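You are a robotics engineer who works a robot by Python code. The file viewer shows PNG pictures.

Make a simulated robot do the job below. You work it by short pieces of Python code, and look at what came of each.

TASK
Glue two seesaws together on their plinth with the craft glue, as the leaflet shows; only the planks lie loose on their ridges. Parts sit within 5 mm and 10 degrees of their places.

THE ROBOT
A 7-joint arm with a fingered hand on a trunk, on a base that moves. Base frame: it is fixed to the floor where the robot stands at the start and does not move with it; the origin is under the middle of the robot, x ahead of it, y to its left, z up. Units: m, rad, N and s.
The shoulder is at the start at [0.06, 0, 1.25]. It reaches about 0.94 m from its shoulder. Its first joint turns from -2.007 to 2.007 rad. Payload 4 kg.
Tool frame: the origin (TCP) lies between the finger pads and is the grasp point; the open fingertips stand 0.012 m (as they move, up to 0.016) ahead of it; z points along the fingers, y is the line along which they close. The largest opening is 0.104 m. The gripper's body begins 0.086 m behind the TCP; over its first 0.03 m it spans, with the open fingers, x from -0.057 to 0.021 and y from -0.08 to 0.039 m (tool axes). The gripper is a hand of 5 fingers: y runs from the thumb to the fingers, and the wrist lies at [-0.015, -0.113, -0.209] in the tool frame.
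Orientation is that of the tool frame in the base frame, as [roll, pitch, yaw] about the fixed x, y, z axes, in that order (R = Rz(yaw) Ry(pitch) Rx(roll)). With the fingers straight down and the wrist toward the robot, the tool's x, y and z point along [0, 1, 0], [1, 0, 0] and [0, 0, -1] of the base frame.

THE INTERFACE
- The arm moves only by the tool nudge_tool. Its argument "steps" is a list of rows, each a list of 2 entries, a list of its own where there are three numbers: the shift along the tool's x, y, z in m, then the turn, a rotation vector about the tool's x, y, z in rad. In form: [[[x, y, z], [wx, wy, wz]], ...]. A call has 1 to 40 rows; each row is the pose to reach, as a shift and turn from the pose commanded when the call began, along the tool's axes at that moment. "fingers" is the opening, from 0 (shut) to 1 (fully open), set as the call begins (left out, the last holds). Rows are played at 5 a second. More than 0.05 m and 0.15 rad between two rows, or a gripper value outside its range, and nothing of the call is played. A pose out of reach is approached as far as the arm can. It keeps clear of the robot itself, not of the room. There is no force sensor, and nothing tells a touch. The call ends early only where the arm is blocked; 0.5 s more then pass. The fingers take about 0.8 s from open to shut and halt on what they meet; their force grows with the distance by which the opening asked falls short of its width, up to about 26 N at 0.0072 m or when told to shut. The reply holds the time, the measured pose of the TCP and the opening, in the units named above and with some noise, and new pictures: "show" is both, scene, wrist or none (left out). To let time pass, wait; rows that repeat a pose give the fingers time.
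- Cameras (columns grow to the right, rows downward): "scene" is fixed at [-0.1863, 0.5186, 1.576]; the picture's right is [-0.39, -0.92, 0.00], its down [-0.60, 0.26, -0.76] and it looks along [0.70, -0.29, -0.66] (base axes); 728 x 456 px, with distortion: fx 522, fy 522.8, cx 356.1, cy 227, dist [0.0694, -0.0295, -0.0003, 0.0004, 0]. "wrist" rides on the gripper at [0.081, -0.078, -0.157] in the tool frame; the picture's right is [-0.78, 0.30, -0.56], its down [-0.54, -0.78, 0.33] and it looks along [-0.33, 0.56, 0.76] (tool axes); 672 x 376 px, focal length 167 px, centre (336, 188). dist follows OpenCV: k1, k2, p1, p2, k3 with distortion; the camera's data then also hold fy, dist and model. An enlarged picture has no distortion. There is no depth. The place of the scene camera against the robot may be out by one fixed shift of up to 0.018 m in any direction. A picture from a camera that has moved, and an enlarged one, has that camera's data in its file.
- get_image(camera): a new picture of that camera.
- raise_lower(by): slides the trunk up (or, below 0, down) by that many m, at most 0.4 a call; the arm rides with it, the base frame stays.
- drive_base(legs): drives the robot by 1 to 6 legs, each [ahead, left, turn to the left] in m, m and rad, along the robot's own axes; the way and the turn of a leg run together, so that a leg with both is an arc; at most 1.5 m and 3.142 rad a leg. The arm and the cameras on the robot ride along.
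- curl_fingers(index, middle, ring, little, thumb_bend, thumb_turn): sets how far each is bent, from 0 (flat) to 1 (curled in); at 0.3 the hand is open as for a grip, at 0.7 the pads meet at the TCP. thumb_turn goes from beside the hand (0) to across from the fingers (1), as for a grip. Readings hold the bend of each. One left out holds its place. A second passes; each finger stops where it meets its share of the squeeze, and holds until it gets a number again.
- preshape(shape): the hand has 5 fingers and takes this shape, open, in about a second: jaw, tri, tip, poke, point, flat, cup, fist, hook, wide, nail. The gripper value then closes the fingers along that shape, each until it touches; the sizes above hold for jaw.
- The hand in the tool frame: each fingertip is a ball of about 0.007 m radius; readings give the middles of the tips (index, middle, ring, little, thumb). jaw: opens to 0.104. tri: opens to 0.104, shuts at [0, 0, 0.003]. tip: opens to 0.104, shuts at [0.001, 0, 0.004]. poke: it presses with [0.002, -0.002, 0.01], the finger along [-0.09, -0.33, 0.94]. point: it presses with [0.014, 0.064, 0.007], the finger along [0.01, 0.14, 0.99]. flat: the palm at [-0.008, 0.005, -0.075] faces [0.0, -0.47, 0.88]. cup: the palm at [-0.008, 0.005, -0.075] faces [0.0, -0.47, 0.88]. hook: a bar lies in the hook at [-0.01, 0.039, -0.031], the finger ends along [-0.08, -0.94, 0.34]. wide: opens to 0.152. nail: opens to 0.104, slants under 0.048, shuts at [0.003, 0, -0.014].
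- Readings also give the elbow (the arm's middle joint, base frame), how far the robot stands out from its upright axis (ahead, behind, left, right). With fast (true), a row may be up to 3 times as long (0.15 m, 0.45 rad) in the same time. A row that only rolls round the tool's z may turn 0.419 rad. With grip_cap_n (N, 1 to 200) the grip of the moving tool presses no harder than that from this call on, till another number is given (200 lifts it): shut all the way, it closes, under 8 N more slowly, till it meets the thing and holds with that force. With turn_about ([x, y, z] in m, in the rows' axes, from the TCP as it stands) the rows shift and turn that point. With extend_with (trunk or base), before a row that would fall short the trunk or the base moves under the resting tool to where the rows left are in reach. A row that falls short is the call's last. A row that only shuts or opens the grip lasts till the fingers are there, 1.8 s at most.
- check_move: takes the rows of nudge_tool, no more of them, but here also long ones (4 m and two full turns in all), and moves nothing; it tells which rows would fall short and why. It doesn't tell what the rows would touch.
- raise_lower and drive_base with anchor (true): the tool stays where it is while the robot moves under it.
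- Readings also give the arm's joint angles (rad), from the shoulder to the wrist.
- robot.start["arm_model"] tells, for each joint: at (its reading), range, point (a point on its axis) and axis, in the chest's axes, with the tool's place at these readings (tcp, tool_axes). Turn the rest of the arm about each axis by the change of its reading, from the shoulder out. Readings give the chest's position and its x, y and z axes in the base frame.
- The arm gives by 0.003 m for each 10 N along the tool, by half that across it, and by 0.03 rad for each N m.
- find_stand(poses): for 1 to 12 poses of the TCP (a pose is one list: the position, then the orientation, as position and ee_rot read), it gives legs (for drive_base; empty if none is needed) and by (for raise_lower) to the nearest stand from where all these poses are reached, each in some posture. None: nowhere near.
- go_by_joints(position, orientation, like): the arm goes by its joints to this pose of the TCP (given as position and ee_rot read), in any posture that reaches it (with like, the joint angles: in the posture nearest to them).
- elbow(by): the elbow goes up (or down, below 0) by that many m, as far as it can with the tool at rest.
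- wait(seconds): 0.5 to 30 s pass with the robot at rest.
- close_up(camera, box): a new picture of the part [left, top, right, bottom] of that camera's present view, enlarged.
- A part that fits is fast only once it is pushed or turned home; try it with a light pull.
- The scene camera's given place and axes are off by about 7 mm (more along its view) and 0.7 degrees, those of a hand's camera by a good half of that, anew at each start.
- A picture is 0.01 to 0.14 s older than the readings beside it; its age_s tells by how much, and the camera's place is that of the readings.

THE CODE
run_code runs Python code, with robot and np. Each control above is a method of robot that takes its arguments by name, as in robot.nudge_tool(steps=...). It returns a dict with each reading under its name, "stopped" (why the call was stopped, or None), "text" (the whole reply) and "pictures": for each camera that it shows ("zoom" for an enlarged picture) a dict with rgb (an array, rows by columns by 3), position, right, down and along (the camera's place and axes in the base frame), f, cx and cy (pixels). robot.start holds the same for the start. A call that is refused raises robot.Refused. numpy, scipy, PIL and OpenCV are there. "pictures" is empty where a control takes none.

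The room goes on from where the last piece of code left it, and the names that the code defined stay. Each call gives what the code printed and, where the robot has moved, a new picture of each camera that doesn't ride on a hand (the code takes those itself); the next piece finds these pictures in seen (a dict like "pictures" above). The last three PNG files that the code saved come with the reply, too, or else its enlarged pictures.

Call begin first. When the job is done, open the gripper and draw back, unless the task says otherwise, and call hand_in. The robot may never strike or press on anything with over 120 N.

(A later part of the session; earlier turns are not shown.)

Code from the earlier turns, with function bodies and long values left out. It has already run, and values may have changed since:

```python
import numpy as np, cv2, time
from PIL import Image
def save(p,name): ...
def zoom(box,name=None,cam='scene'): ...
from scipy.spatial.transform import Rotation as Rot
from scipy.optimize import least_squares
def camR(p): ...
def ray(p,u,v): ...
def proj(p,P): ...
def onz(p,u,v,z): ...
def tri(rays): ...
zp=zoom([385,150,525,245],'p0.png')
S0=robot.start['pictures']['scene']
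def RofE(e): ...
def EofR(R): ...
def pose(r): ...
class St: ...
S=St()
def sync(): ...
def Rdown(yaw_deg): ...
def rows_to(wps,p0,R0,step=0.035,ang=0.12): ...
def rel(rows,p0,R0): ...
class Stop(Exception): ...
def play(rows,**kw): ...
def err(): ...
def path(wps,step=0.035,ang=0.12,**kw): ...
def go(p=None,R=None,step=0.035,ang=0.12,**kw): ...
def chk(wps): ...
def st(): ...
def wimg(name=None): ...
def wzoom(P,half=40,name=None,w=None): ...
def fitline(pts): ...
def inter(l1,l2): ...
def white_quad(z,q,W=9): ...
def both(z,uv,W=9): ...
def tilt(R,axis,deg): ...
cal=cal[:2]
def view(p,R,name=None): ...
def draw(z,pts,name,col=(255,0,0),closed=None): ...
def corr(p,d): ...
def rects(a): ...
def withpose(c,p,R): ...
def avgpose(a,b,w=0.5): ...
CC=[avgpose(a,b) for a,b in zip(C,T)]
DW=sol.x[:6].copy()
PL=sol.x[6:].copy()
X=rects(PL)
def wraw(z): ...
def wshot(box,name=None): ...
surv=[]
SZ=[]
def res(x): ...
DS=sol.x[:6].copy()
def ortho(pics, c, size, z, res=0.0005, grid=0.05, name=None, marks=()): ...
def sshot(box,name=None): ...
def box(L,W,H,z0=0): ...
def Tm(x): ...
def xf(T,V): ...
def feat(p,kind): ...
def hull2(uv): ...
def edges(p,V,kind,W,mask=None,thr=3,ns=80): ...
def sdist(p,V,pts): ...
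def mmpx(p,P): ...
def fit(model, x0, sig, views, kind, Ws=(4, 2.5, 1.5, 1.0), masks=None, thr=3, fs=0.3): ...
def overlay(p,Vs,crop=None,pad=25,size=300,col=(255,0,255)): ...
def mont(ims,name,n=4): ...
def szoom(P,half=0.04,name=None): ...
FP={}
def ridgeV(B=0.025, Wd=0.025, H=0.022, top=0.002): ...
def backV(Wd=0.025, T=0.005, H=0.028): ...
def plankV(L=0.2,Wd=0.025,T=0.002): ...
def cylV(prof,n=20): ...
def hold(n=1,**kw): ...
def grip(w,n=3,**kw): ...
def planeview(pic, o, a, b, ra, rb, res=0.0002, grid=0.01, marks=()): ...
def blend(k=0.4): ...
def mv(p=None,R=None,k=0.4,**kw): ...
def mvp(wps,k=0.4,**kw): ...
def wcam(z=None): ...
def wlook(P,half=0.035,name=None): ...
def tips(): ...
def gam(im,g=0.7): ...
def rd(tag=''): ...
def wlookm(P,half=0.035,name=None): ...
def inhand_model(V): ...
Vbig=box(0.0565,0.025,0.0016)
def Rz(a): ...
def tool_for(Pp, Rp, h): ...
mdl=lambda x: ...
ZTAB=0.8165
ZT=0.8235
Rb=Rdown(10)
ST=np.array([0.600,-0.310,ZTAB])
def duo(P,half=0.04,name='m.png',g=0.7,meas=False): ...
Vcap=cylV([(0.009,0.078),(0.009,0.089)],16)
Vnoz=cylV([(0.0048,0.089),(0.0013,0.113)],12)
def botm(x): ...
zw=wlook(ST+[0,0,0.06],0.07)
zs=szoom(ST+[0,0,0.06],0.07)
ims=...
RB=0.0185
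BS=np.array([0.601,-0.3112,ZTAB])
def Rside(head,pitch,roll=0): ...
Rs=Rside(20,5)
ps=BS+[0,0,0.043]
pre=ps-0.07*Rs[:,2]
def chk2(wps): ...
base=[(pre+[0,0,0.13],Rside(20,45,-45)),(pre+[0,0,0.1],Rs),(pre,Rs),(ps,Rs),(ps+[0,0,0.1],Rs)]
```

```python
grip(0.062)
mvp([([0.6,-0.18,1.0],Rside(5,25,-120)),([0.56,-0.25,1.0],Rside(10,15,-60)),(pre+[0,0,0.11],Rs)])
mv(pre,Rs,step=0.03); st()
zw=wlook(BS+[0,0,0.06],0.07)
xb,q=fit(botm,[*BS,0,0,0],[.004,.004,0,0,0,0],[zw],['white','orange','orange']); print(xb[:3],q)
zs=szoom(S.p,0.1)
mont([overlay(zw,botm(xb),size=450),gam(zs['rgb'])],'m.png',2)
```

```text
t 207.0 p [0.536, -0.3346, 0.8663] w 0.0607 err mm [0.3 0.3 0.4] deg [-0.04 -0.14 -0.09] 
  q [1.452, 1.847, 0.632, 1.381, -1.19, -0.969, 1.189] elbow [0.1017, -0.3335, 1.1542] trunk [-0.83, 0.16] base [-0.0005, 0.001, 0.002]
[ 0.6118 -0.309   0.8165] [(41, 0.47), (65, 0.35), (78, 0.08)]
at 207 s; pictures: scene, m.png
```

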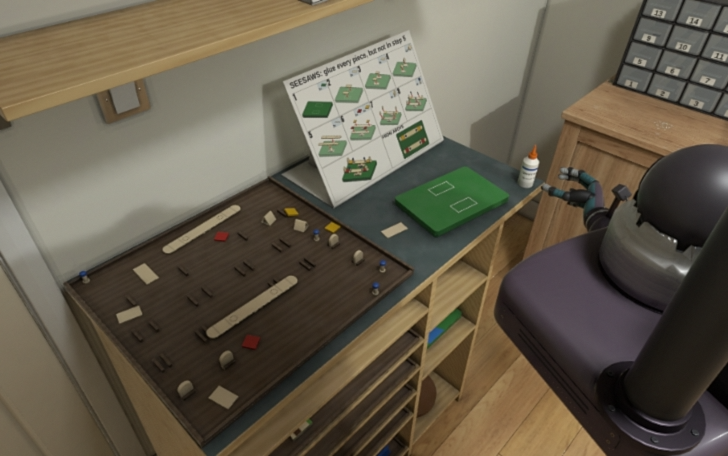

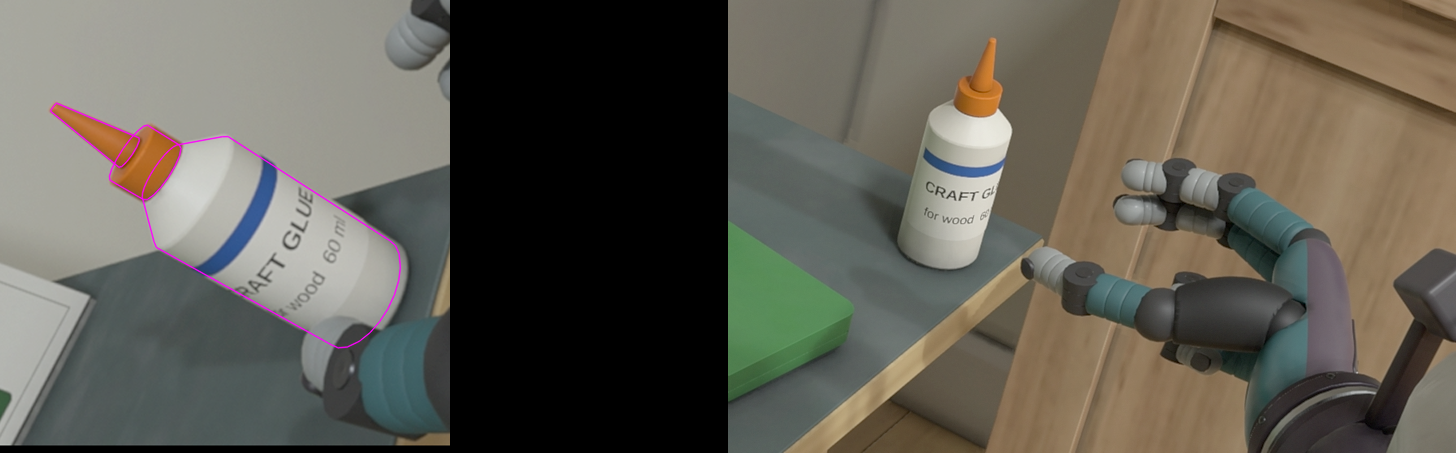

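```python
BS=np.array([0.602,-0.312,ZTAB]); ps=BS+[0,0,0.043]-0.002*Rs[:,2]
mv(ps,Rs,step=0.015); rd('at')
z0=szoom(BS+[0,0,0.055],0.07)
grip(0.046); r=hold(3,fingers=0.0,grip_cap_n=5); r=hold(3); rd('shut'); print(r['fingertips'])
z1=szoom(BS+[0,0,0.055],0.07)
go(S.p+[0,0,0.02],step=0.007); rd('up')
zw=wlook(S.p+[0,0,0.02],0.07); zs=szoom(BS+[0,0,0.075],0.07)
mont([gam(z['rgb']) for z in (z0,z1,zw,zs)],'m.png',2)
```

```text
at t 208.5 cmdz 0.8598 err [-0.2  0.2  0.2] [ 0.1  0.2 -0.1] w 0.0607 idx [ 9.5 37.2  4.9] th [  0.6 -39.1   2.6]
shut t 212.3 cmdz 0.8598 err [-0.6 -1.  -1.4] [ 0.1  0.2 -0.1] w 0.0304 idx [ 9.2 21.5  3.9] th [  0. -26.   3.]
[[0.0092, 0.0215, 0.0039], [-0.0092, 0.0217, 0.004], [-0.0259, -0.0059, -0.0646], [-0.0371, -0.0061, -0.0691], [0.0, -0.026, 0.003]]
up t 213.5 cmdz 0.8798 err [ 0.  -0.5 -0.9] [ 0.1  0.2 -0.1] w 0.0285 idx [ 9.  21.   4.5] th [  1.1 -25.    2.4]
at 213 s; pictures: scene, m.png
```

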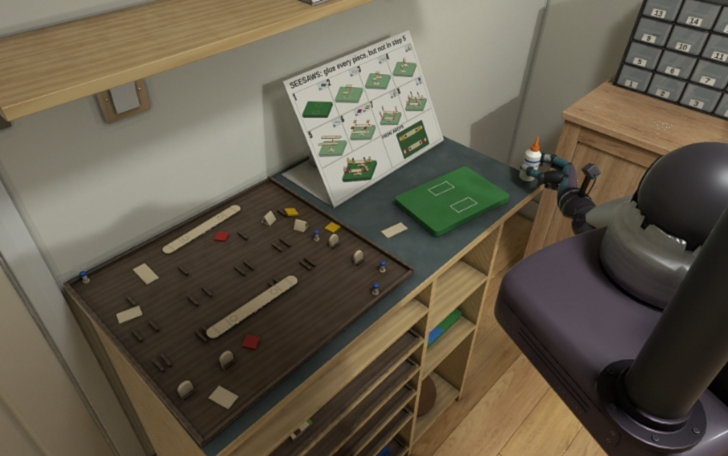

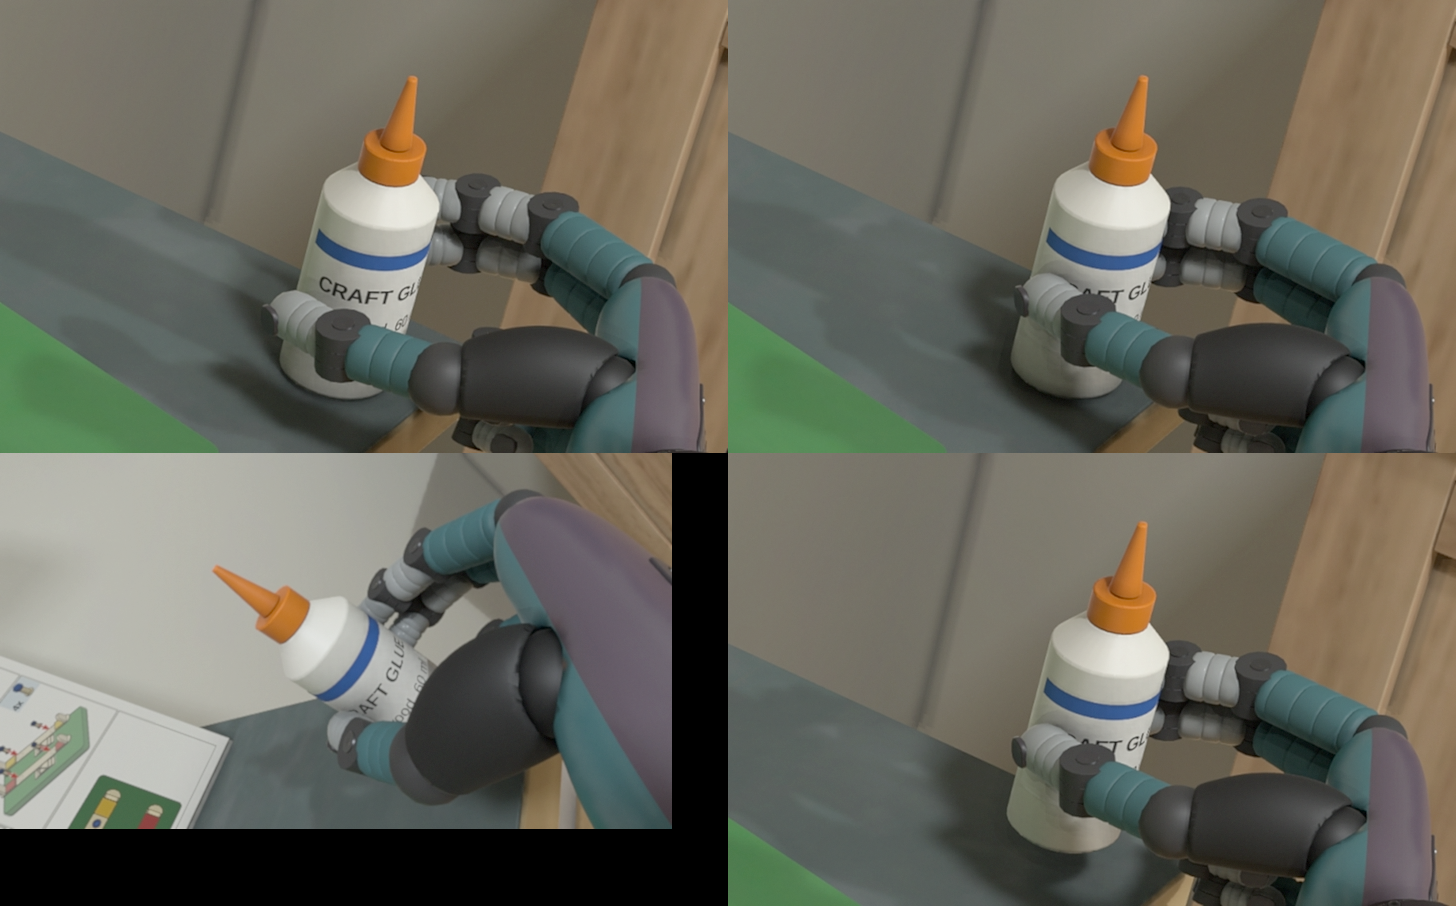

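```python
go(S.p-[0,0,0.015],step=0.007)
ims=[]
for f in (5,3,2,3):
    r=hold(5,grip_cap_n=f); rd(f); z=szoom(BS+[0,0,0.05],0.045); ims.append(gam(z['rgb'])[:,150:600])
mont(ims,'m.png',4)
```

```text
5 t 215.5 cmdz 0.8648 err [-0.1 -1.4  0.1] [0.1 0.2 0. ] w 0.0297 idx [ 7.8 21.2  5.2] th [  0.6 -24.2   3.1]
3 t 216.7 cmdz 0.8648 err [-0.2 -1.4  0.1] [0.1 0.2 0. ] w 0.0288 idx [ 9.1 21.   4. ] th [  0.2 -26.6   2. ]
2 t 217.8 cmdz 0.8648 err [-0.2 -1.4  0.1] [0.1 0.2 0. ] w 0.0315 idx [ 8.7 21.7  3.7] th [  0.2 -26.6   2. ]
3 t 218.9 cmdz 0.8648 err [-0.1 -1.4  0.1] [0.1 0.2 0. ] w 0.0313 idx [ 9.1 21.   4. ] th [  0.2 -26.6   2. ]
at 219 s; pictures: scene, m.png
```

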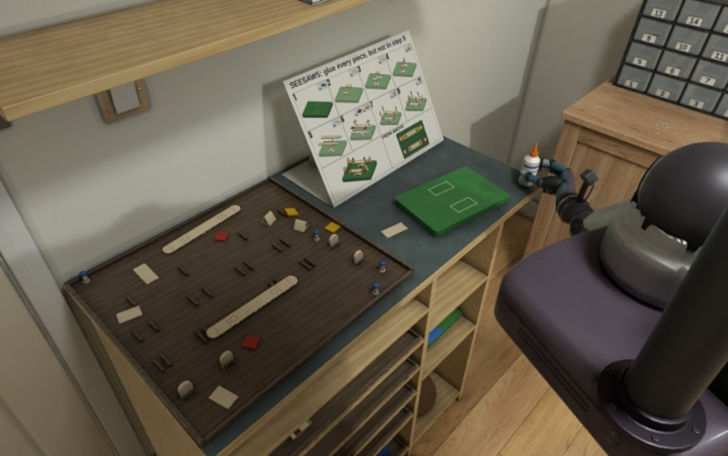

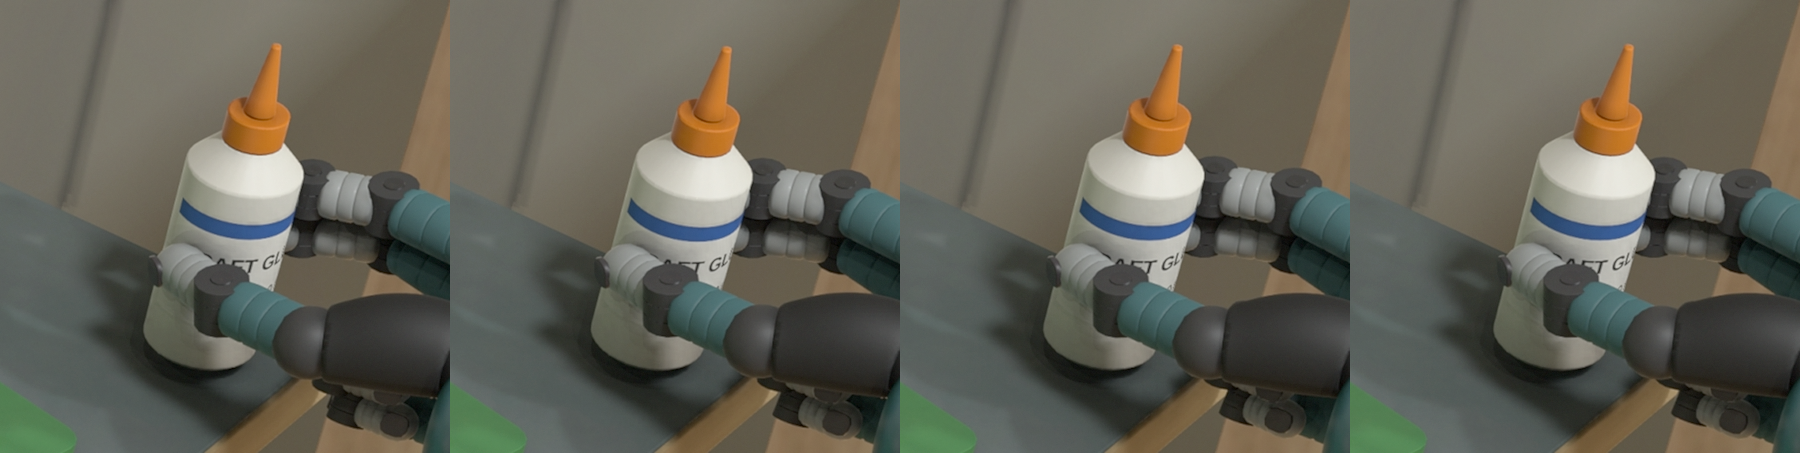

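```python
mv(S.p+[0,0,0.09],step=0.02)
mv([0.58,-0.17,0.95],Rside(10,15,-30),step=0.025,ang=0.1); st()
def bot_in_hand(x):  # x: base xyz (tool), tilt about tool y, z
    Rb_=Rot.from_rotvec([0,x[3],x[4]]).as_matrix()@np.array([[0,0,1],[0,1,0],[-1,0,0.]])
    ax=Rb_[:,2]; base=np.array(x[:3])-0.113*ax   # x[:3] is the nozzle's tip
    return [xf((S.p,S.R),xf((base,Rb_),V)) for V in (Vcap,Vnoz)]
def fit_nozzle(x0,name='m.png',Ws=(6,4,2.5,1.5,1.0),scene=True):
    P=S.p+S.R@np.array(x0[:3])*0.75
    views=[wlook(P,0.035)]+([szoom(P,0.035)] if scene else [])
    x,q=fit(bot_in_hand,x0,[.004,.004,.004,.1,.1],views,'orange',Ws=Ws)
    print('tip in tool',(x[:3]*1000).round(1),np.degrees(x[3:]).round(1),q,'tip world',S.p+S.R@x[:3])
    if name: mont([overlay(v,bot_in_hand(x),size=300) for v in views],name,2)
    return x
NZL=fit_nozzle([0.07,-0.002,-0.004,np.radians(5),0])
```

```text
t 222.4 p [0.5804, -0.1715, 0.9485] w 0.0314 err mm [ 0.2 -0.9 -0.9] deg [0.04 0.01 0.18] 
  q [1.213, 1.794, 0.721, 1.78, -0.805, -1.391, 0.199] elbow [0.1754, -0.3205, 1.1734] trunk [-0.83, 0.16] base [-0.0005, 0.001, 0.002]
tip in tool [74.  -1.8 -8.3] [ 6.8 -0.3] [(31, 0.35), (18, 0.33), (67, 0.21), (76, 0.08)] tip world [ 0.5816 -0.1312  1.0126]
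at 222 s; pictures: scene, m.png
```

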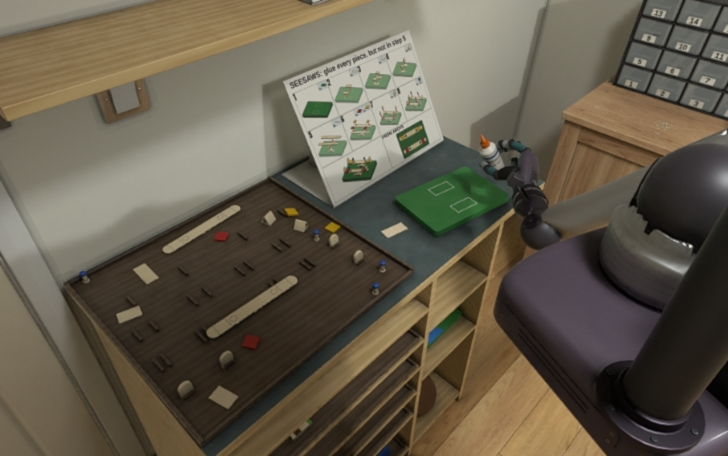

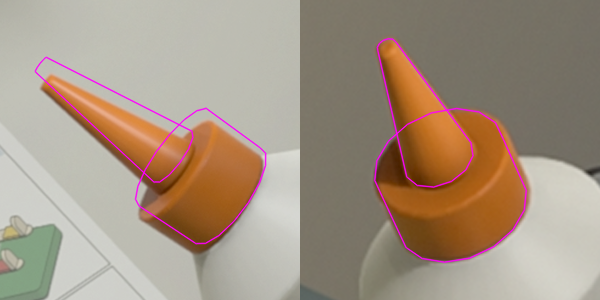

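```python
_corr=corr
def corr(p,d):
    q=_corr(p,d); q['raw']=p; return q
def nozzle_tip(p,tipw,axw,L=0.02):
    # subpixel end of the orange cone along its axis
    g=feat(p,'orange'); a,b=proj(p,[tipw-axw*L,tipw]); m=mmpx(p,tipw)
    thr=0.5*np.percentile(g,99.5)+0.5*np.median(g)
    up=4; G=cv2.resize(g,None,fx=up,fy=up,interpolation=cv2.INTER_CUBIC)>thr
    ys,xs=np.nonzero(G); P=(np.stack([xs,ys],1)+0.5)/up-0.5
    P=P[np.linalg.norm(P-b,axis=1)<max(14/m,1)]
    d=(b-a)/np.linalg.norm(b-a); s=P@d; end=np.percentile(s,99.9)
    Q=P[s>end-2.0/m]; c=Q.mean(0); c=c+d*(end-c@d)
    v=(tipw-p['position']); v/=np.linalg.norm(v)
    return c-d*abs(v@axw)*1.1/m
NO=[]
def noz_obs():
    S.r=robot.wait(seconds=0.5); pm,Rm=pose(S.r)
    tw=S.p+S.R@NZL[:3]; ax=S.R@np.array([np.cos(NZL[3]),0,-np.sin(NZL[3])])
    zs=szoom(tw,0.03); zw=wlook(tw,0.03)
    o=dict(tcp=(pm,Rm),est=(S.p.copy(),S.R.copy()),s=zs['raw'],suv=nozzle_tip(zs,tw,ax),w=zw['raw'],wuv=nozzle_tip(zw,tw,ax))
    c=wcam(); uv=proj(c,X); lo=uv.min(0)-8; hi=uv.max(0)+8
    z=zoom([max(0,lo[0]),max(0,lo[1]),min(672,hi[0]),min(376,hi[1])],None,'wrist'); z=wraw(z); o['rect']=z
    NO.append(o); 
    def crop(p,uv):
        im=cv2.getRectSubPix(p['rgb'],(50,50),tuple(map(float,uv))); im=cv2.resize(im,None,fx=3,fy=3,interpolation=cv2.INTER_CUBIC); cv2.drawMarker(im,(74,74),(0,0,255),0,7); return im
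    return [crop(zs,o['suv']),crop(zw,o['wuv']),cv2.resize(z['rgb'],(268,150))]
ims=[]
for p_,R_ in [(S.p,S.R),([0.56,-0.22,0.92],Rside(15,15,0)),([0.68,-0.10,0.92],Rside(10,35,-45)),([0.66,-0.02,0.93],Rside(0,40,-40)),([0.62,0.12,0.94],Rside(15,40,-40)),([0.50,0.2,0.95],Rside(25,40,-30)),([0.54,-0.08,0.93],Rside(10,35,-45))]:
    t=chk2([(p_,R_)]); 
    if not t.startswith('every'): print(t); continue
    mv(p_,R_,step=0.025,ang=0.1); ims.append(np.hstack(noz_obs()))
st(); mont(ims,'m.png',2)
```

```text
t 239.8 p [0.5408, -0.0787, 0.9298] w 0.0305 err mm [ 0.5  0.8 -0.1] deg [-0.04  0.16 -0.06] 
  q [0.906, 1.606, 0.552, 2.014, -0.476, -1.571, -0.089] elbow [0.2764, -0.2758, 1.2391] trunk [-0.834, 0.156] base [-0.0005, 0.001, 0.002]
at 240 s; pictures: scene, m.png
```

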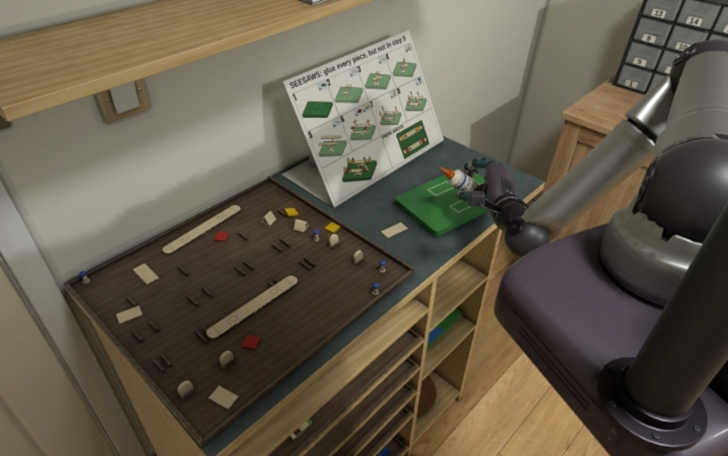

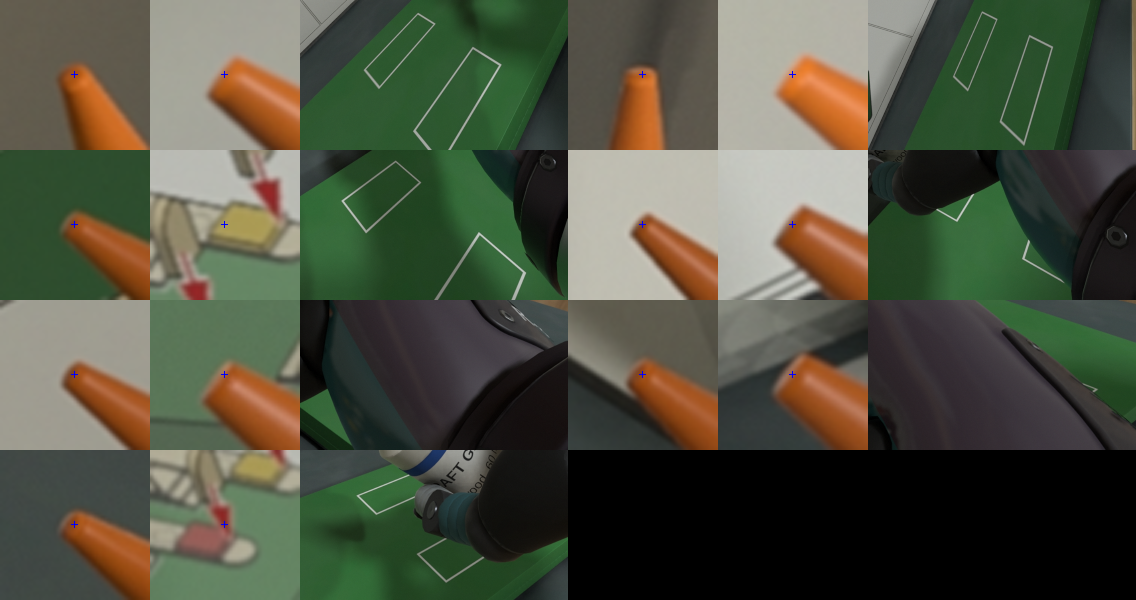

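```python
for i,o in enumerate(NO): print(i,(o['wuv']-[o['w']['cx'],o['w']['cy']])/o['w']['f']*200)
# rectangle observations
RO=[dict(c) for c in CC]+cal[:2]
for i in (0,1):
    z=NO[i]['rect']; z['uv']=both(z,proj(corr(z,DW),X),W=20); RO.append(z)
# silhouette edge points of flat/ridge parts in the survey views
FP['plC0']=np.array([0.4451,0.3275,ZT,0,0,np.radians(75.7)])
PM={'plA':(Vbig,'wood',[1,2]),'plC0':(Vbig,'wood',[0,3,4]),'plD':(box(0.04,0.025,0.0016),'wood',[3]),'redF':(box(0.025,0.025,0.0032),'red',[0,1]),'redN':(box(0.025,0.025,0.0032),'red',[3]),'yel2':(box(0.025,0.025,0.0032),'yel',[0,4,5]),'rid1':(ridgeV(0.025,0.025,0.0205,0.002),'wood',[0,5]),'rid2':(ridgeV(0.025,0.025,0.0205,0.002),'wood',[0,5])}
ED=[]
for n,(V,kind,vs) in PM.items():
    x=np.array([FP[n][0],FP[n][1],ZT,0,0,FP[n][5]]); 
    best=max(SZ,key=lambda z:-np.abs((proj(corr(z,DS),x[:3])[0]-[364,226])/[364,226]).max())
    for key,raw,d in [('S',best,DS)]+[(i,surv[i],DW) for i in vs]:
        c=corr(raw,d); mdl=lambda y:[xf(Tm(y),V)]
        y,q=fit(mdl,x,[.003,.003,0,0,0,.03],[c],kind); pts=edges(c,mdl(y)[0],kind,2.5,ns=24)
        ED.append((n,key,raw,pts,mmpx(c,x[:3])))
pn=list(PM); nv=len(RO)+len(surv)+len(NO)
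def nz(c,e):
    q=dict(c); q['position']=c['position']+e[:3]*0.0006; Rm=Rot.from_rotvec(e[3:]*0.0015).as_matrix()@camR(c); q['right'],q['down'],q['along']=Rm.T; return q
def unpack(x): return x[:7],x[7:14],x[14:21],x[21],x[22:25],x[25:25+3*len(pn)].reshape(-1,3),x[25+3*len(pn):].reshape(-1,6)
def res(x):
    dw,ds,pl,zt,tip,pp,E=unpack(x); P=rects(pl); out=[]
    for i,c in enumerate(RO): out.append(((proj(_corr(nz(c,E[i]),dw),P)-c['uv'])/0.4).ravel())
    out.append(((proj(_corr(zp,ds),P)-zp['uv'])/0.4).ravel())
    for n,key,raw,pts,m in ED:
        c=_corr(raw,ds) if key=='S' else _corr(nz(raw,E[len(RO)+key]),dw); p_=pp[pn.index(n)]
        out.append(sdist(c,xf(Tm([p_[0],p_[1],zt,0,0,p_[2]]),PM[n][0]),pts)*m/0.8)
    for i,o in enumerate(NO):
        e=E[len(RO)+len(surv)+i]; p_=(o['tcp'][0]+o['est'][0])/2; R_=o['est'][1]
        tw=p_+e[:3]*0.0006+Rot.from_rotvec(e[3:]*0.0015).as_matrix()@R_@tip
        out.append((proj(_corr(o['s'],ds),tw)[0]-o['suv'])/1.2)
        if i in(0,1,3,4,5): out.append((proj(_corr(withpose(o['w'],np.zeros(3),np.eye(3)),dw),tip)[0]-o['wuv'])/3)
    out+= [E.ravel(),dw/[.004,.004,.004,.015,.015,.015,.005],ds/[.015,.015,.015,.02,.02,.02,.005],[(zt-0.8235)/0.001]]
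    return np.concatenate(out)
x0=np.r_[DW,0,DS,0,PL,ZT,NZL[:3],np.array([[FP[n][0],FP[n][1],FP[n][5]] for n in pn]).ravel(),np.zeros(nv*6)]
t0=time.time(); sol=least_squares(res,x0,x_scale=np.r_[np.full(25+3*len(pn),0.002),np.ones(nv*6)],loss='soft_l1',max_nfev=25); print(time.time()-t0,sol.cost,len(sol.fun))
dw,ds,pl,zt,tip,pp,E=unpack(sol.x)
print('dw',dw[:3]*1000,np.degrees(dw[3:6]),dw[6]);print('ds',ds[:3]*1000,np.degrees(ds[3:6]),ds[6]);print(pl,np.degrees(pl[3]),zt,tip*1000);print(dict(zip(pn,pp.round(4).tolist())));print(np.sqrt((E**2).mean(0)))
```

```text
0 [-64.8437  -3.5565]
1 [-64.7869  -3.4713]
2 [-65.9978 -16.2727]
3 [-64.8787  -2.7294]
4 [-63.7044  -5.104 ]
5 [-64.4477  -3.687 ]
6 [-71.8976 -22.5121]
114.1713593006134 182.07278980947135 992
dw [ 0.4384 -1.1698 -2.7136] [ 0.3738 -0.5666 -0.1608] -0.00024935187215343414
ds [13.06   -6.8203 -9.8407] [0.2384 1.1284 0.5393] 0.0016816615579046616
[ 0.606  -0.1024  0.8418  0.1904  0.0581  0.0271  0.0761] 10.909824193939457 0.8254034270881674 [71.8152 -1.0046 -5.8785]
{'plA': [0.6517, 0.5846, 0.3563], 'plC0': [0.445, 0.3283, 1.3184], 'plD': [0.3165, 0.5078, 0.6355], 'redF': [0.7002, 0.4224, -0.5538], 'redN': [0.4025, 0.4391, -0.6506], 'yel2': [0.631, 0.1911, 0.5234], 'rid1': [0.7127, 0.3138, 0.6764], 'rid2': [0.6609, 0.2536, -0.8102]}
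[0.6703 0.6897 0.4961 0.2037 0.3039 0.2573]
at 240 s; pictures: none, as the robot has not moved
```

```python
DW,DS,PL=dw.copy(),ds.copy(),pl.copy(); X=rects(PL); Sc=corr(S0,DS); YAW=np.degrees(PL[3]); ZP=PL[2]
U=np.array([np.cos(PL[3]),np.sin(PL[3]),0]); V_=np.array([-np.sin(PL[3]),np.cos(PL[3]),0]); UP=np.array([0,0,1.])
CF=X[:4].mean(0); CN=X[4:].mean(0); print(CF,CN)
NZL[:3]=tip
def tp(tipw,R): return (np.array(tipw)-R@NZL[:3],R)
RD=Rside(0,27,-179)
w=[tp(CN+[0,0,0.12],Rside(8,28,-80)),tp(CN+[0,0,0.07],Rside(4,28,-130)),tp(CN+[0,0,0.03],RD)]
print(chk2(w))
mvp(w,step=0.025,ang=0.1); st()
NZL=fit_nozzle(NZL,'n.png')
zw,zs=duo(CN+[0,0,0.02],0.035)
```

```text
[ 0.6434 -0.0952  0.8418] [ 0.5687 -0.1096  0.8418]
every row is in reach
t 245.3 p [0.6065, -0.1109, 0.934] w 0.0309 err mm [-0.  -0.6  0.5] deg [0.12 0.   0.12] 
  q [0.421, 1.218, -0.161, 1.644, -1.267, -1.257, -0.922] elbow [0.3598, -0.1374, 1.3744] trunk [-0.834, 0.156] base [-0.0005, 0.001, 0.002]
tip in tool [72.7 -0.6 -5.7] [4.2 1.3] [(70, 0.44), (76, 0.06), (40, 0.22), (68, 0.13)] tip world [ 0.5684 -0.1096  0.8713]
at 245 s; pictures: scene, n.png, m.png
```

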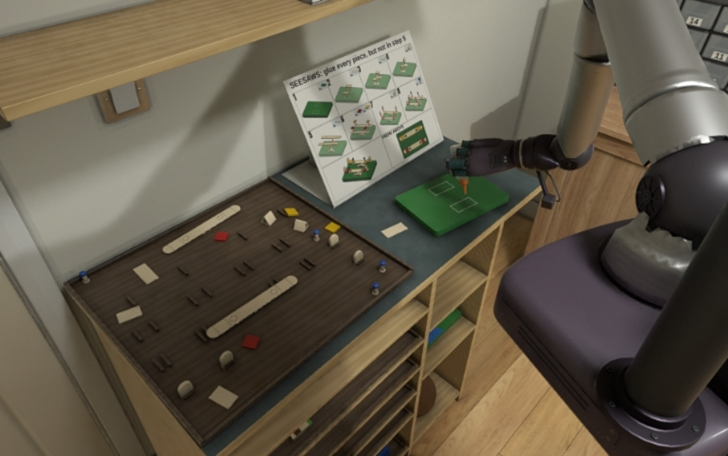

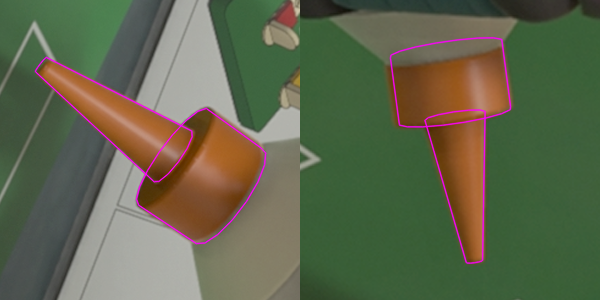

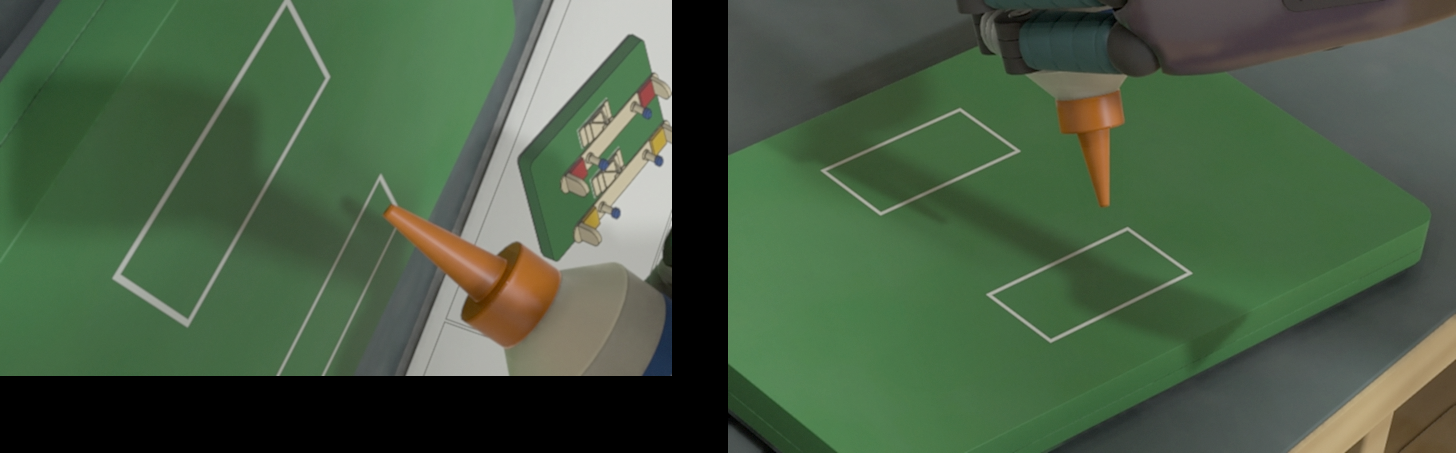

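```python
mv(*tp(CN+[0,0,0.005],RD),step=0.01)
def tipcrop(P,half=0.012,size=240):
    out=[]
    for z in (wlook(P,half),szoom(P,half)):
        u,v=proj(z,P)[0]; s=size/(2*half*1000/mmpx(z,np.array(P))); M=np.array([[s,0,size/2-s*u],[0,s,size/2-s*v]])
        out.append(gam(cv2.warpAffine(z['rgb'],M,(size,size),flags=cv2.INTER_CUBIC),0.8))
    return np.vstack(out)
def lab(im,t): 
    im=np.ascontiguousarray(im); cv2.putText(im,str(t),(3,14),0,0.5,(255,255,0),1,cv2.LINE_AA); return im
ims=[]
for f in (3,5,7):
    r=hold(5,grip_cap_n=f); rd(f); ims.append(lab(tipcrop(CN+[0,0,0.004]),f))
r=hold(2,grip_cap_n=3); rd(3); ims.append(lab(tipcrop(CN+[0,0,0.004]),3))
mont(ims,'m.png',6)
```

```text
3 t 247.5 cmdz 0.9092 err [0.  1.2 0.4] [-0.2  0.1  0.1] w 0.0307 idx [ 9.1 22.1  4.1] th [  1.  -25.1   2.8]
5 t 248.6 cmdz 0.9092 err [-0.1  1.2  0.3] [-0.2  0.1  0.1] w 0.0298 idx [10.5 21.1  4.5] th [ -0.1 -24.7   3.3]
7 t 249.7 cmdz 0.9092 err [-0.1  1.2  0.3] [-0.2  0.1  0.1] w 0.0314 idx [ 8.9 20.9  4.1] th [ -0.1 -24.7   3.3]
3 t 250.7 cmdz 0.9092 err [-0.1  1.2  0.3] [-0.2  0.1  0.1] w 0.0301 idx [ 8.9 20.9  4.1] th [ -0.1 -24.7   3.3]
at 251 s; pictures: scene, m.png
```

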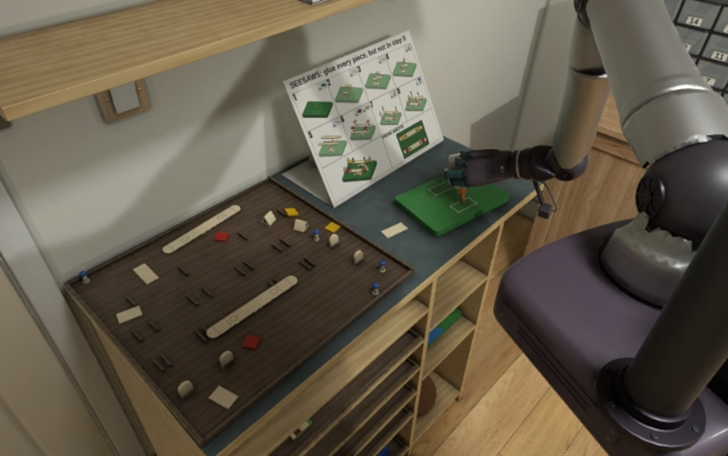

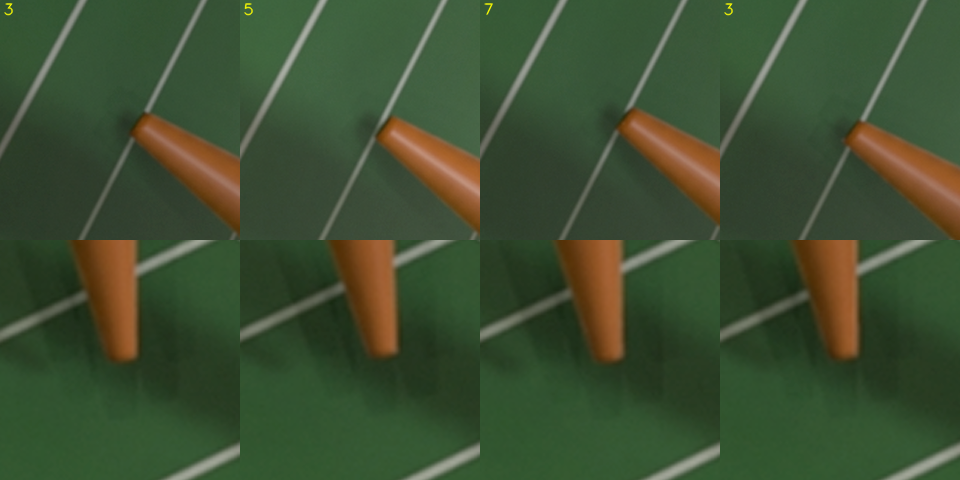

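```python
def whiteness(im): 
    a=im.astype(int); return int(((a.min(2)>130)).sum())
ims=[]
for f in (10,13):
    r=hold(5,grip_cap_n=f); rd(f); r=hold(1,grip_cap_n=4); im=tipcrop(CN+[0,0,0.004]); ims.append(lab(im,f)); print(whiteness(im[240:]))
mont(ims,'m.png',6)
```

```text
10 t 251.9 cmdz 0.9092 err [-0.1  1.2  0.3] [-0.2  0.1  0.1] w 0.0279 idx [ 8.7 21.2  5. ] th [ -0.5 -23.6   3. ]
635
13 t 253.9 cmdz 0.9092 err [-0.1  1.2  0.3] [-0.2  0.1  0.1] w 0.0281 idx [ 8.5 20.7  3.9] th [ -0.9 -23.8   2.7]
623
at 255 s; pictures: scene, m.png
```

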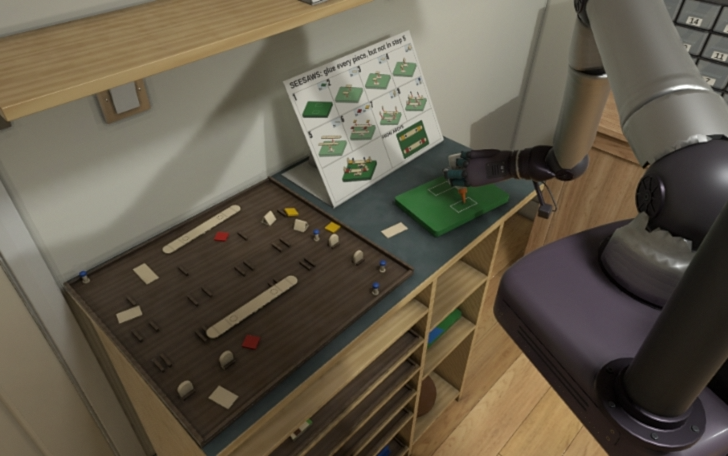

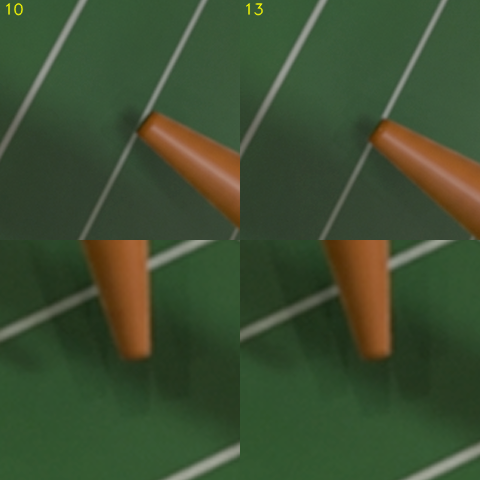

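```python
ims=[]
for f in (17,):
    r=hold(5,grip_cap_n=f); rd(f); im=tipcrop(CN+[0,0,0.004]); ims.append(lab(im,f)); zs=szoom(S.p-[0,0,0.02],0.05)
    r=hold(1,grip_cap_n=4); im=tipcrop(CN+[0,0,0.004]); ims.append(lab(im,4))
Image.fromarray(gam(zs['rgb'])).save('a.png')
mont(ims,'m.png',6)
```

```text
17 t 255.9 cmdz 0.9092 err [-0.1  1.2  0.3] [-0.2  0.1  0.1] w 0.0282 idx [ 8.5 20.7  3.9] th [  0.6 -23.7   3.4]
at 257 s; pictures: scene, a.png, m.png
```

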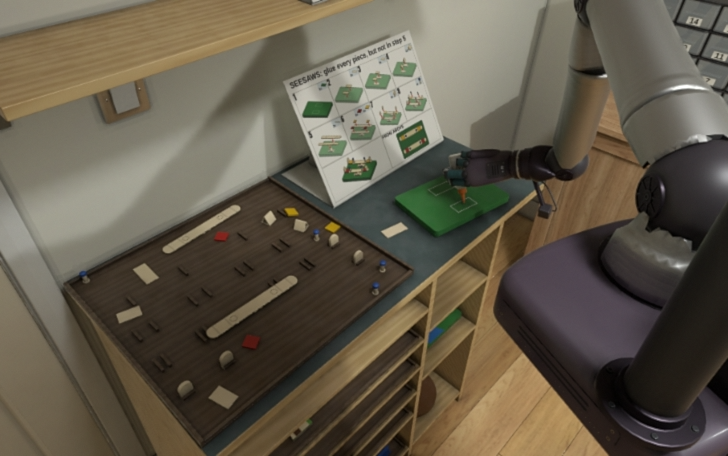

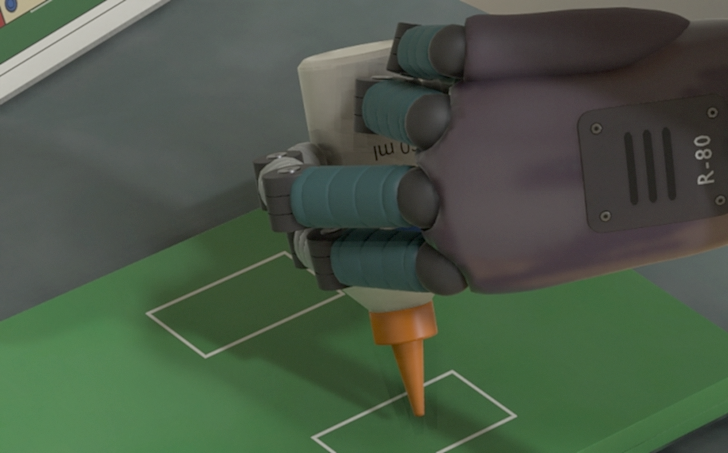

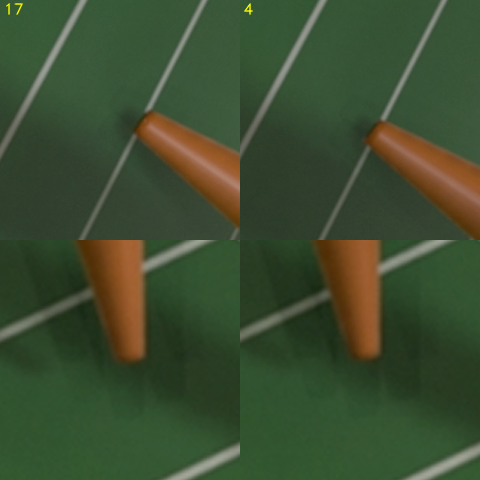

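```python
ims=[]
for f in (22,200,200):
    r=hold(4,grip_cap_n=f); rd(f); im=tipcrop(CN+[0,0,0.004]); wn=whiteness(im[240:]); ims.append(lab(im,f)); print(wn)
    if wn>800: break
r=hold(1,grip_cap_n=4); im=tipcrop(CN+[0,0,0.004]); ims.append(lab(im,4))
mont(ims,'m.png',6)
```

```text
22 t 257.7 cmdz 0.9092 err [-0.1  1.2  0.3] [-0.2  0.1  0.1] w 0.027 idx [10.4 20.8  4. ] th [  0.  -24.6   2.7]
647
200 t 258.6 cmdz 0.9092 err [-0.1  1.2  0.3] [-0.2  0.1  0.1] w 0.0259 idx [10.4 20.8  4. ] th [  0.  -24.6   2.7]
599
200 t 259.5 cmdz 0.9092 err [-0.1  1.2  0.3] [-0.2  0.1  0.1] w 0.0259 idx [10.4 20.8  4. ] th [  0.  -24.6   2.7]
602
at 260 s; pictures: scene, m.png
```

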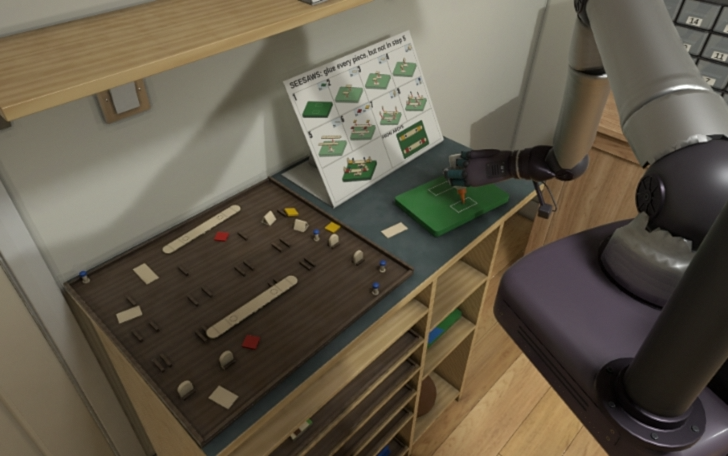

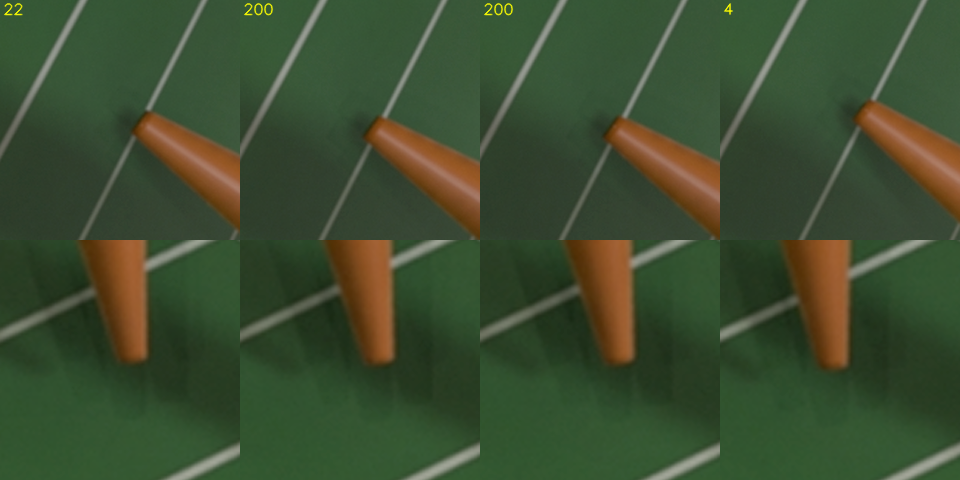

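```python
r=hold(2,grip_cap_n=8)
NZL=fit_nozzle(NZL,None,Ws=(3,2,1))
ims=[]
for dz in (0.003,0.002,0.001,0,-0.001):
    go(*tp(CN+[0,0,dz],RD),step=0.003); rd(dz); im=tipcrop(CN+[0,0,0.004]); wn=whiteness(im[240:]); ims.append(lab(im,dz)); print(wn)
    if wn>850: break
mont(ims,'m.png',6)
```

```text
tip in tool [73.5  0.  -8.5] [5.4 1.8] [(70, 0.33), (73, 0.05), (40, 0.19), (69, 0.14)] tip world [ 0.5659 -0.1084  0.8475]
0.003 t 261.8 cmdz 0.9065 err [-0.9  0.3  0.9] [-0.4 -0.   0.1] w 0.0289 idx [ 8.9 21.3  4.1] th [  1.2 -24.6   3. ]
617
0.002 t 262.4 cmdz 0.9055 err [-1.8  0.1  0.7] [-0.2 -0.2  0. ] w 0.0289 idx [ 8.9 21.3  4.1] th [  1.2 -24.6   3. ]
1499
at 262 s; pictures: scene, m.png
```

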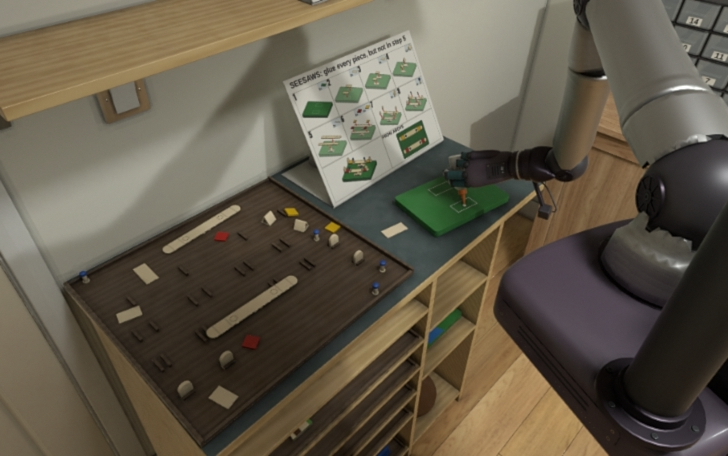

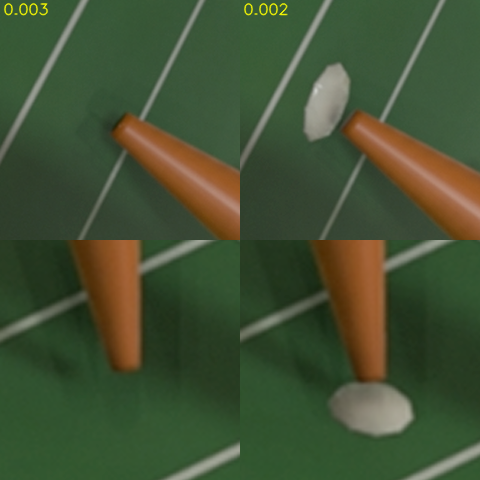

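```python
TG={'N':262.2}
ims=[]
hold(3); ims.append(lab(tipcrop(CN+[0,0,0.002],0.025),'rest'))
go(*tp(CN+0.014*V_+[0,0,0.0018],RD),step=0.005); rd(); ims.append(lab(tipcrop(CN+[0,0,0.002],0.025),'slid'))
go(*tp(CN+0.014*V_+[0,0,0.012],RD),step=0.01); ims.append(lab(tipcrop(CN+[0,0,0.002],0.025),'up'))
mont(ims,'m.png',6)
```

```text
t 264.1 cmdz 0.9053 err [-0.7  0.6  0.3] [-0.5 -0.1  0. ] w 0.0283 idx [ 8.9 21.3  4.1] th [  0.  -23.9   3.3]
at 265 s; pictures: scene, m.png
```

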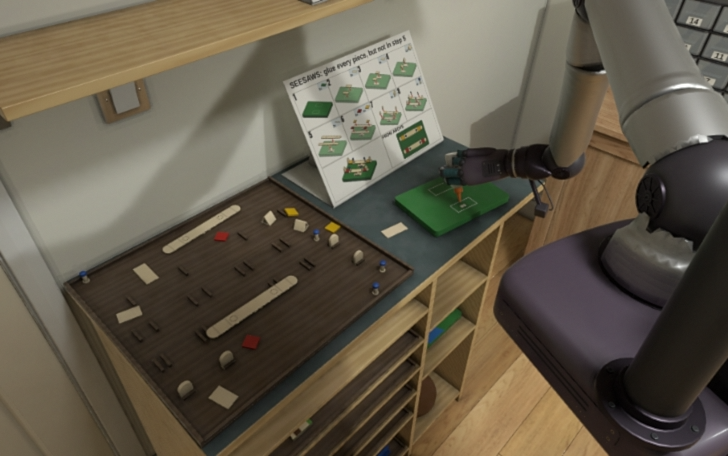

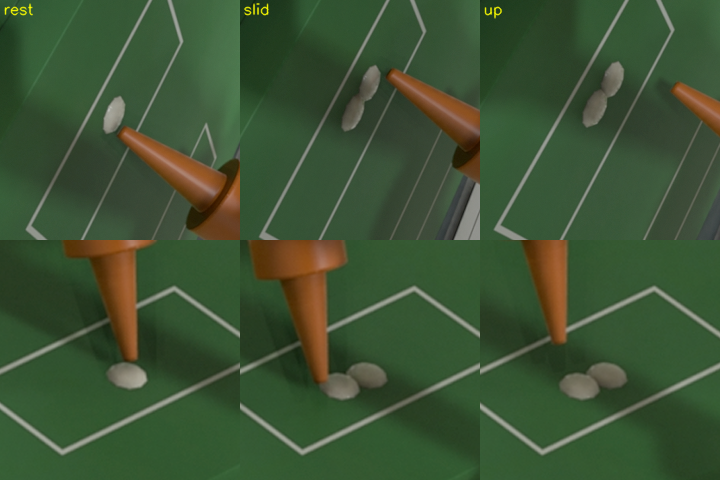

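```python
ims=[]
hold(1,grip_cap_n=4)
def dabline(pts,R,h=0.0015,up=0.012):
    w=[(*tp(pts[0]+[0,0,up],R),0.025),(*tp(pts[0]+[0,0,h],R),0.005),(*tp(pts[0]+[0,0,h],R),0.005),(*tp(pts[0]+[0,0,h],R),0.005)]
    for P in pts[1:]: w+=[(*tp(P+[0,0,h],R),0.004),(*tp(P+[0,0,h],R),0.004)]
    w+=[(*tp(pts[-1]+[0,0,h],R),0.004),(*tp(pts[-1]+[0,0,up],R),0.008)]
    return path(w)
dabline([CN-0.010*V_],RD); ims.append(lab(tipcrop(CN+[0,0,0.002],0.03),'N')); rd()
dabline([CF-0.010*V_,CF+0.012*V_],RD); TG['F']=S.r['clock']; ims.append(lab(tipcrop(CF+[0,0,0.002],0.03),'F')); rd()
mont(ims,'m.png',6)
```

```text
t 268.2 cmdz 0.9155 err [-1.1 -0.3  0.9] [-0.4 -0.1 -0. ] w 0.0273 idx [ 8.9 21.3  4.1] th [ -0.1 -25.4   4.1]
 t 272.3 cmdz 0.9155 err [-0.6  0.9  0.3] [-0.4 -0.1 -0. ] w 0.0274 idx [ 8.9 21.3  4.1] th [  0.6 -25.    4.3]
at 272 s; pictures: scene, m.png
```

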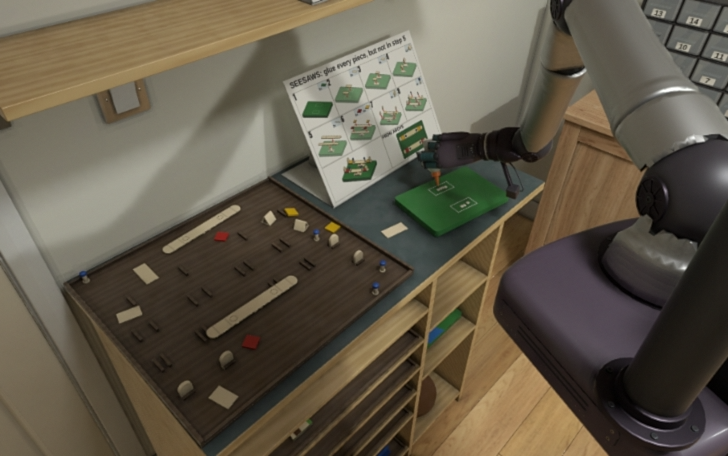

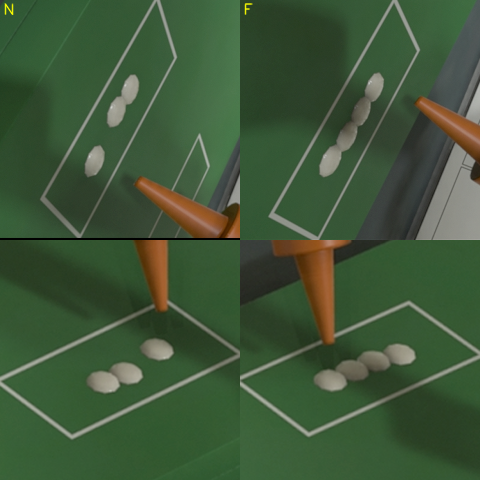

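```python
def bot_axis(): return Rot.from_rotvec([0,NZL[3],NZL[4]]).as_matrix()@np.array([1.,0,0])
def bottle_back(show=True):
    global NZL
    hold(1,grip_cap_n=6) if False else None
    tipw=S.p+S.R@NZL[:3]
    hz=max(tipw[2]+0.05,0.925)
    w=[tp([tipw[0],tipw[1],hz],S.R),tp([0.585,-0.11,0.95],Rside(4,28,-130)),tp([0.57,-0.13,0.99],Rside(8,28,-80)),([0.585,-0.27,0.96],Rside(15,12,-25)),(BS+[0,0,0.075],Rs)]
    mvp(w,step=0.035,ang=0.14)
    P=S.p+S.R@NZL[:3]*0.5; zw=wlook(P,0.05); zs=szoom(P,0.05)
    NZL,q=fit(bot_in_hand,NZL,[.002,.002,.002,.03,.03],[zw,zs],'orange',Ws=(3,2,1)); print('tip',(NZL[:3]*1000).round(1),np.degrees(NZL[3:]).round(1),q)
    ax=Rs@bot_axis(); c=np.cross(ax,UP); Rt=Rot.from_rotvec(c).as_matrix()@Rs
    base=NZL[:3]-0.113*bot_axis(); pt=BS-Rt@base; print('put',pt,np.degrees(np.linalg.norm(c)))
    mv(pt+[0,0,0.006],Rt,step=0.012)
    for dz in (0.003,0.001,-0.001,-0.0025,-0.004):
        go(pt+[0,0,dz],Rt,step=0.004); rd(dz)
        if err()[0][2]>1.3: break
    return pt,Rt
pt,Rt=bottle_back()
zw,zs=duo(BS+[0,0,0.05],0.07)
```

```text
tip [74.  -2.2 -9.8] [6.  0.8] [(57, 0.09), (73, 0.53), (71, 0.33), (78, 0.12)]
put [ 0.605  -0.3143  0.8549] 1.2409789204469883
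0.003 t 279.9 cmdz 0.8579 err [-1.2  0.2  1.6] [-0.  -0.  -0.2] w 0.0273 idx [ 8.9 21.3  4.1] th [  0.6 -25.5   3.7]
at 280 s; pictures: scene, m.png
```

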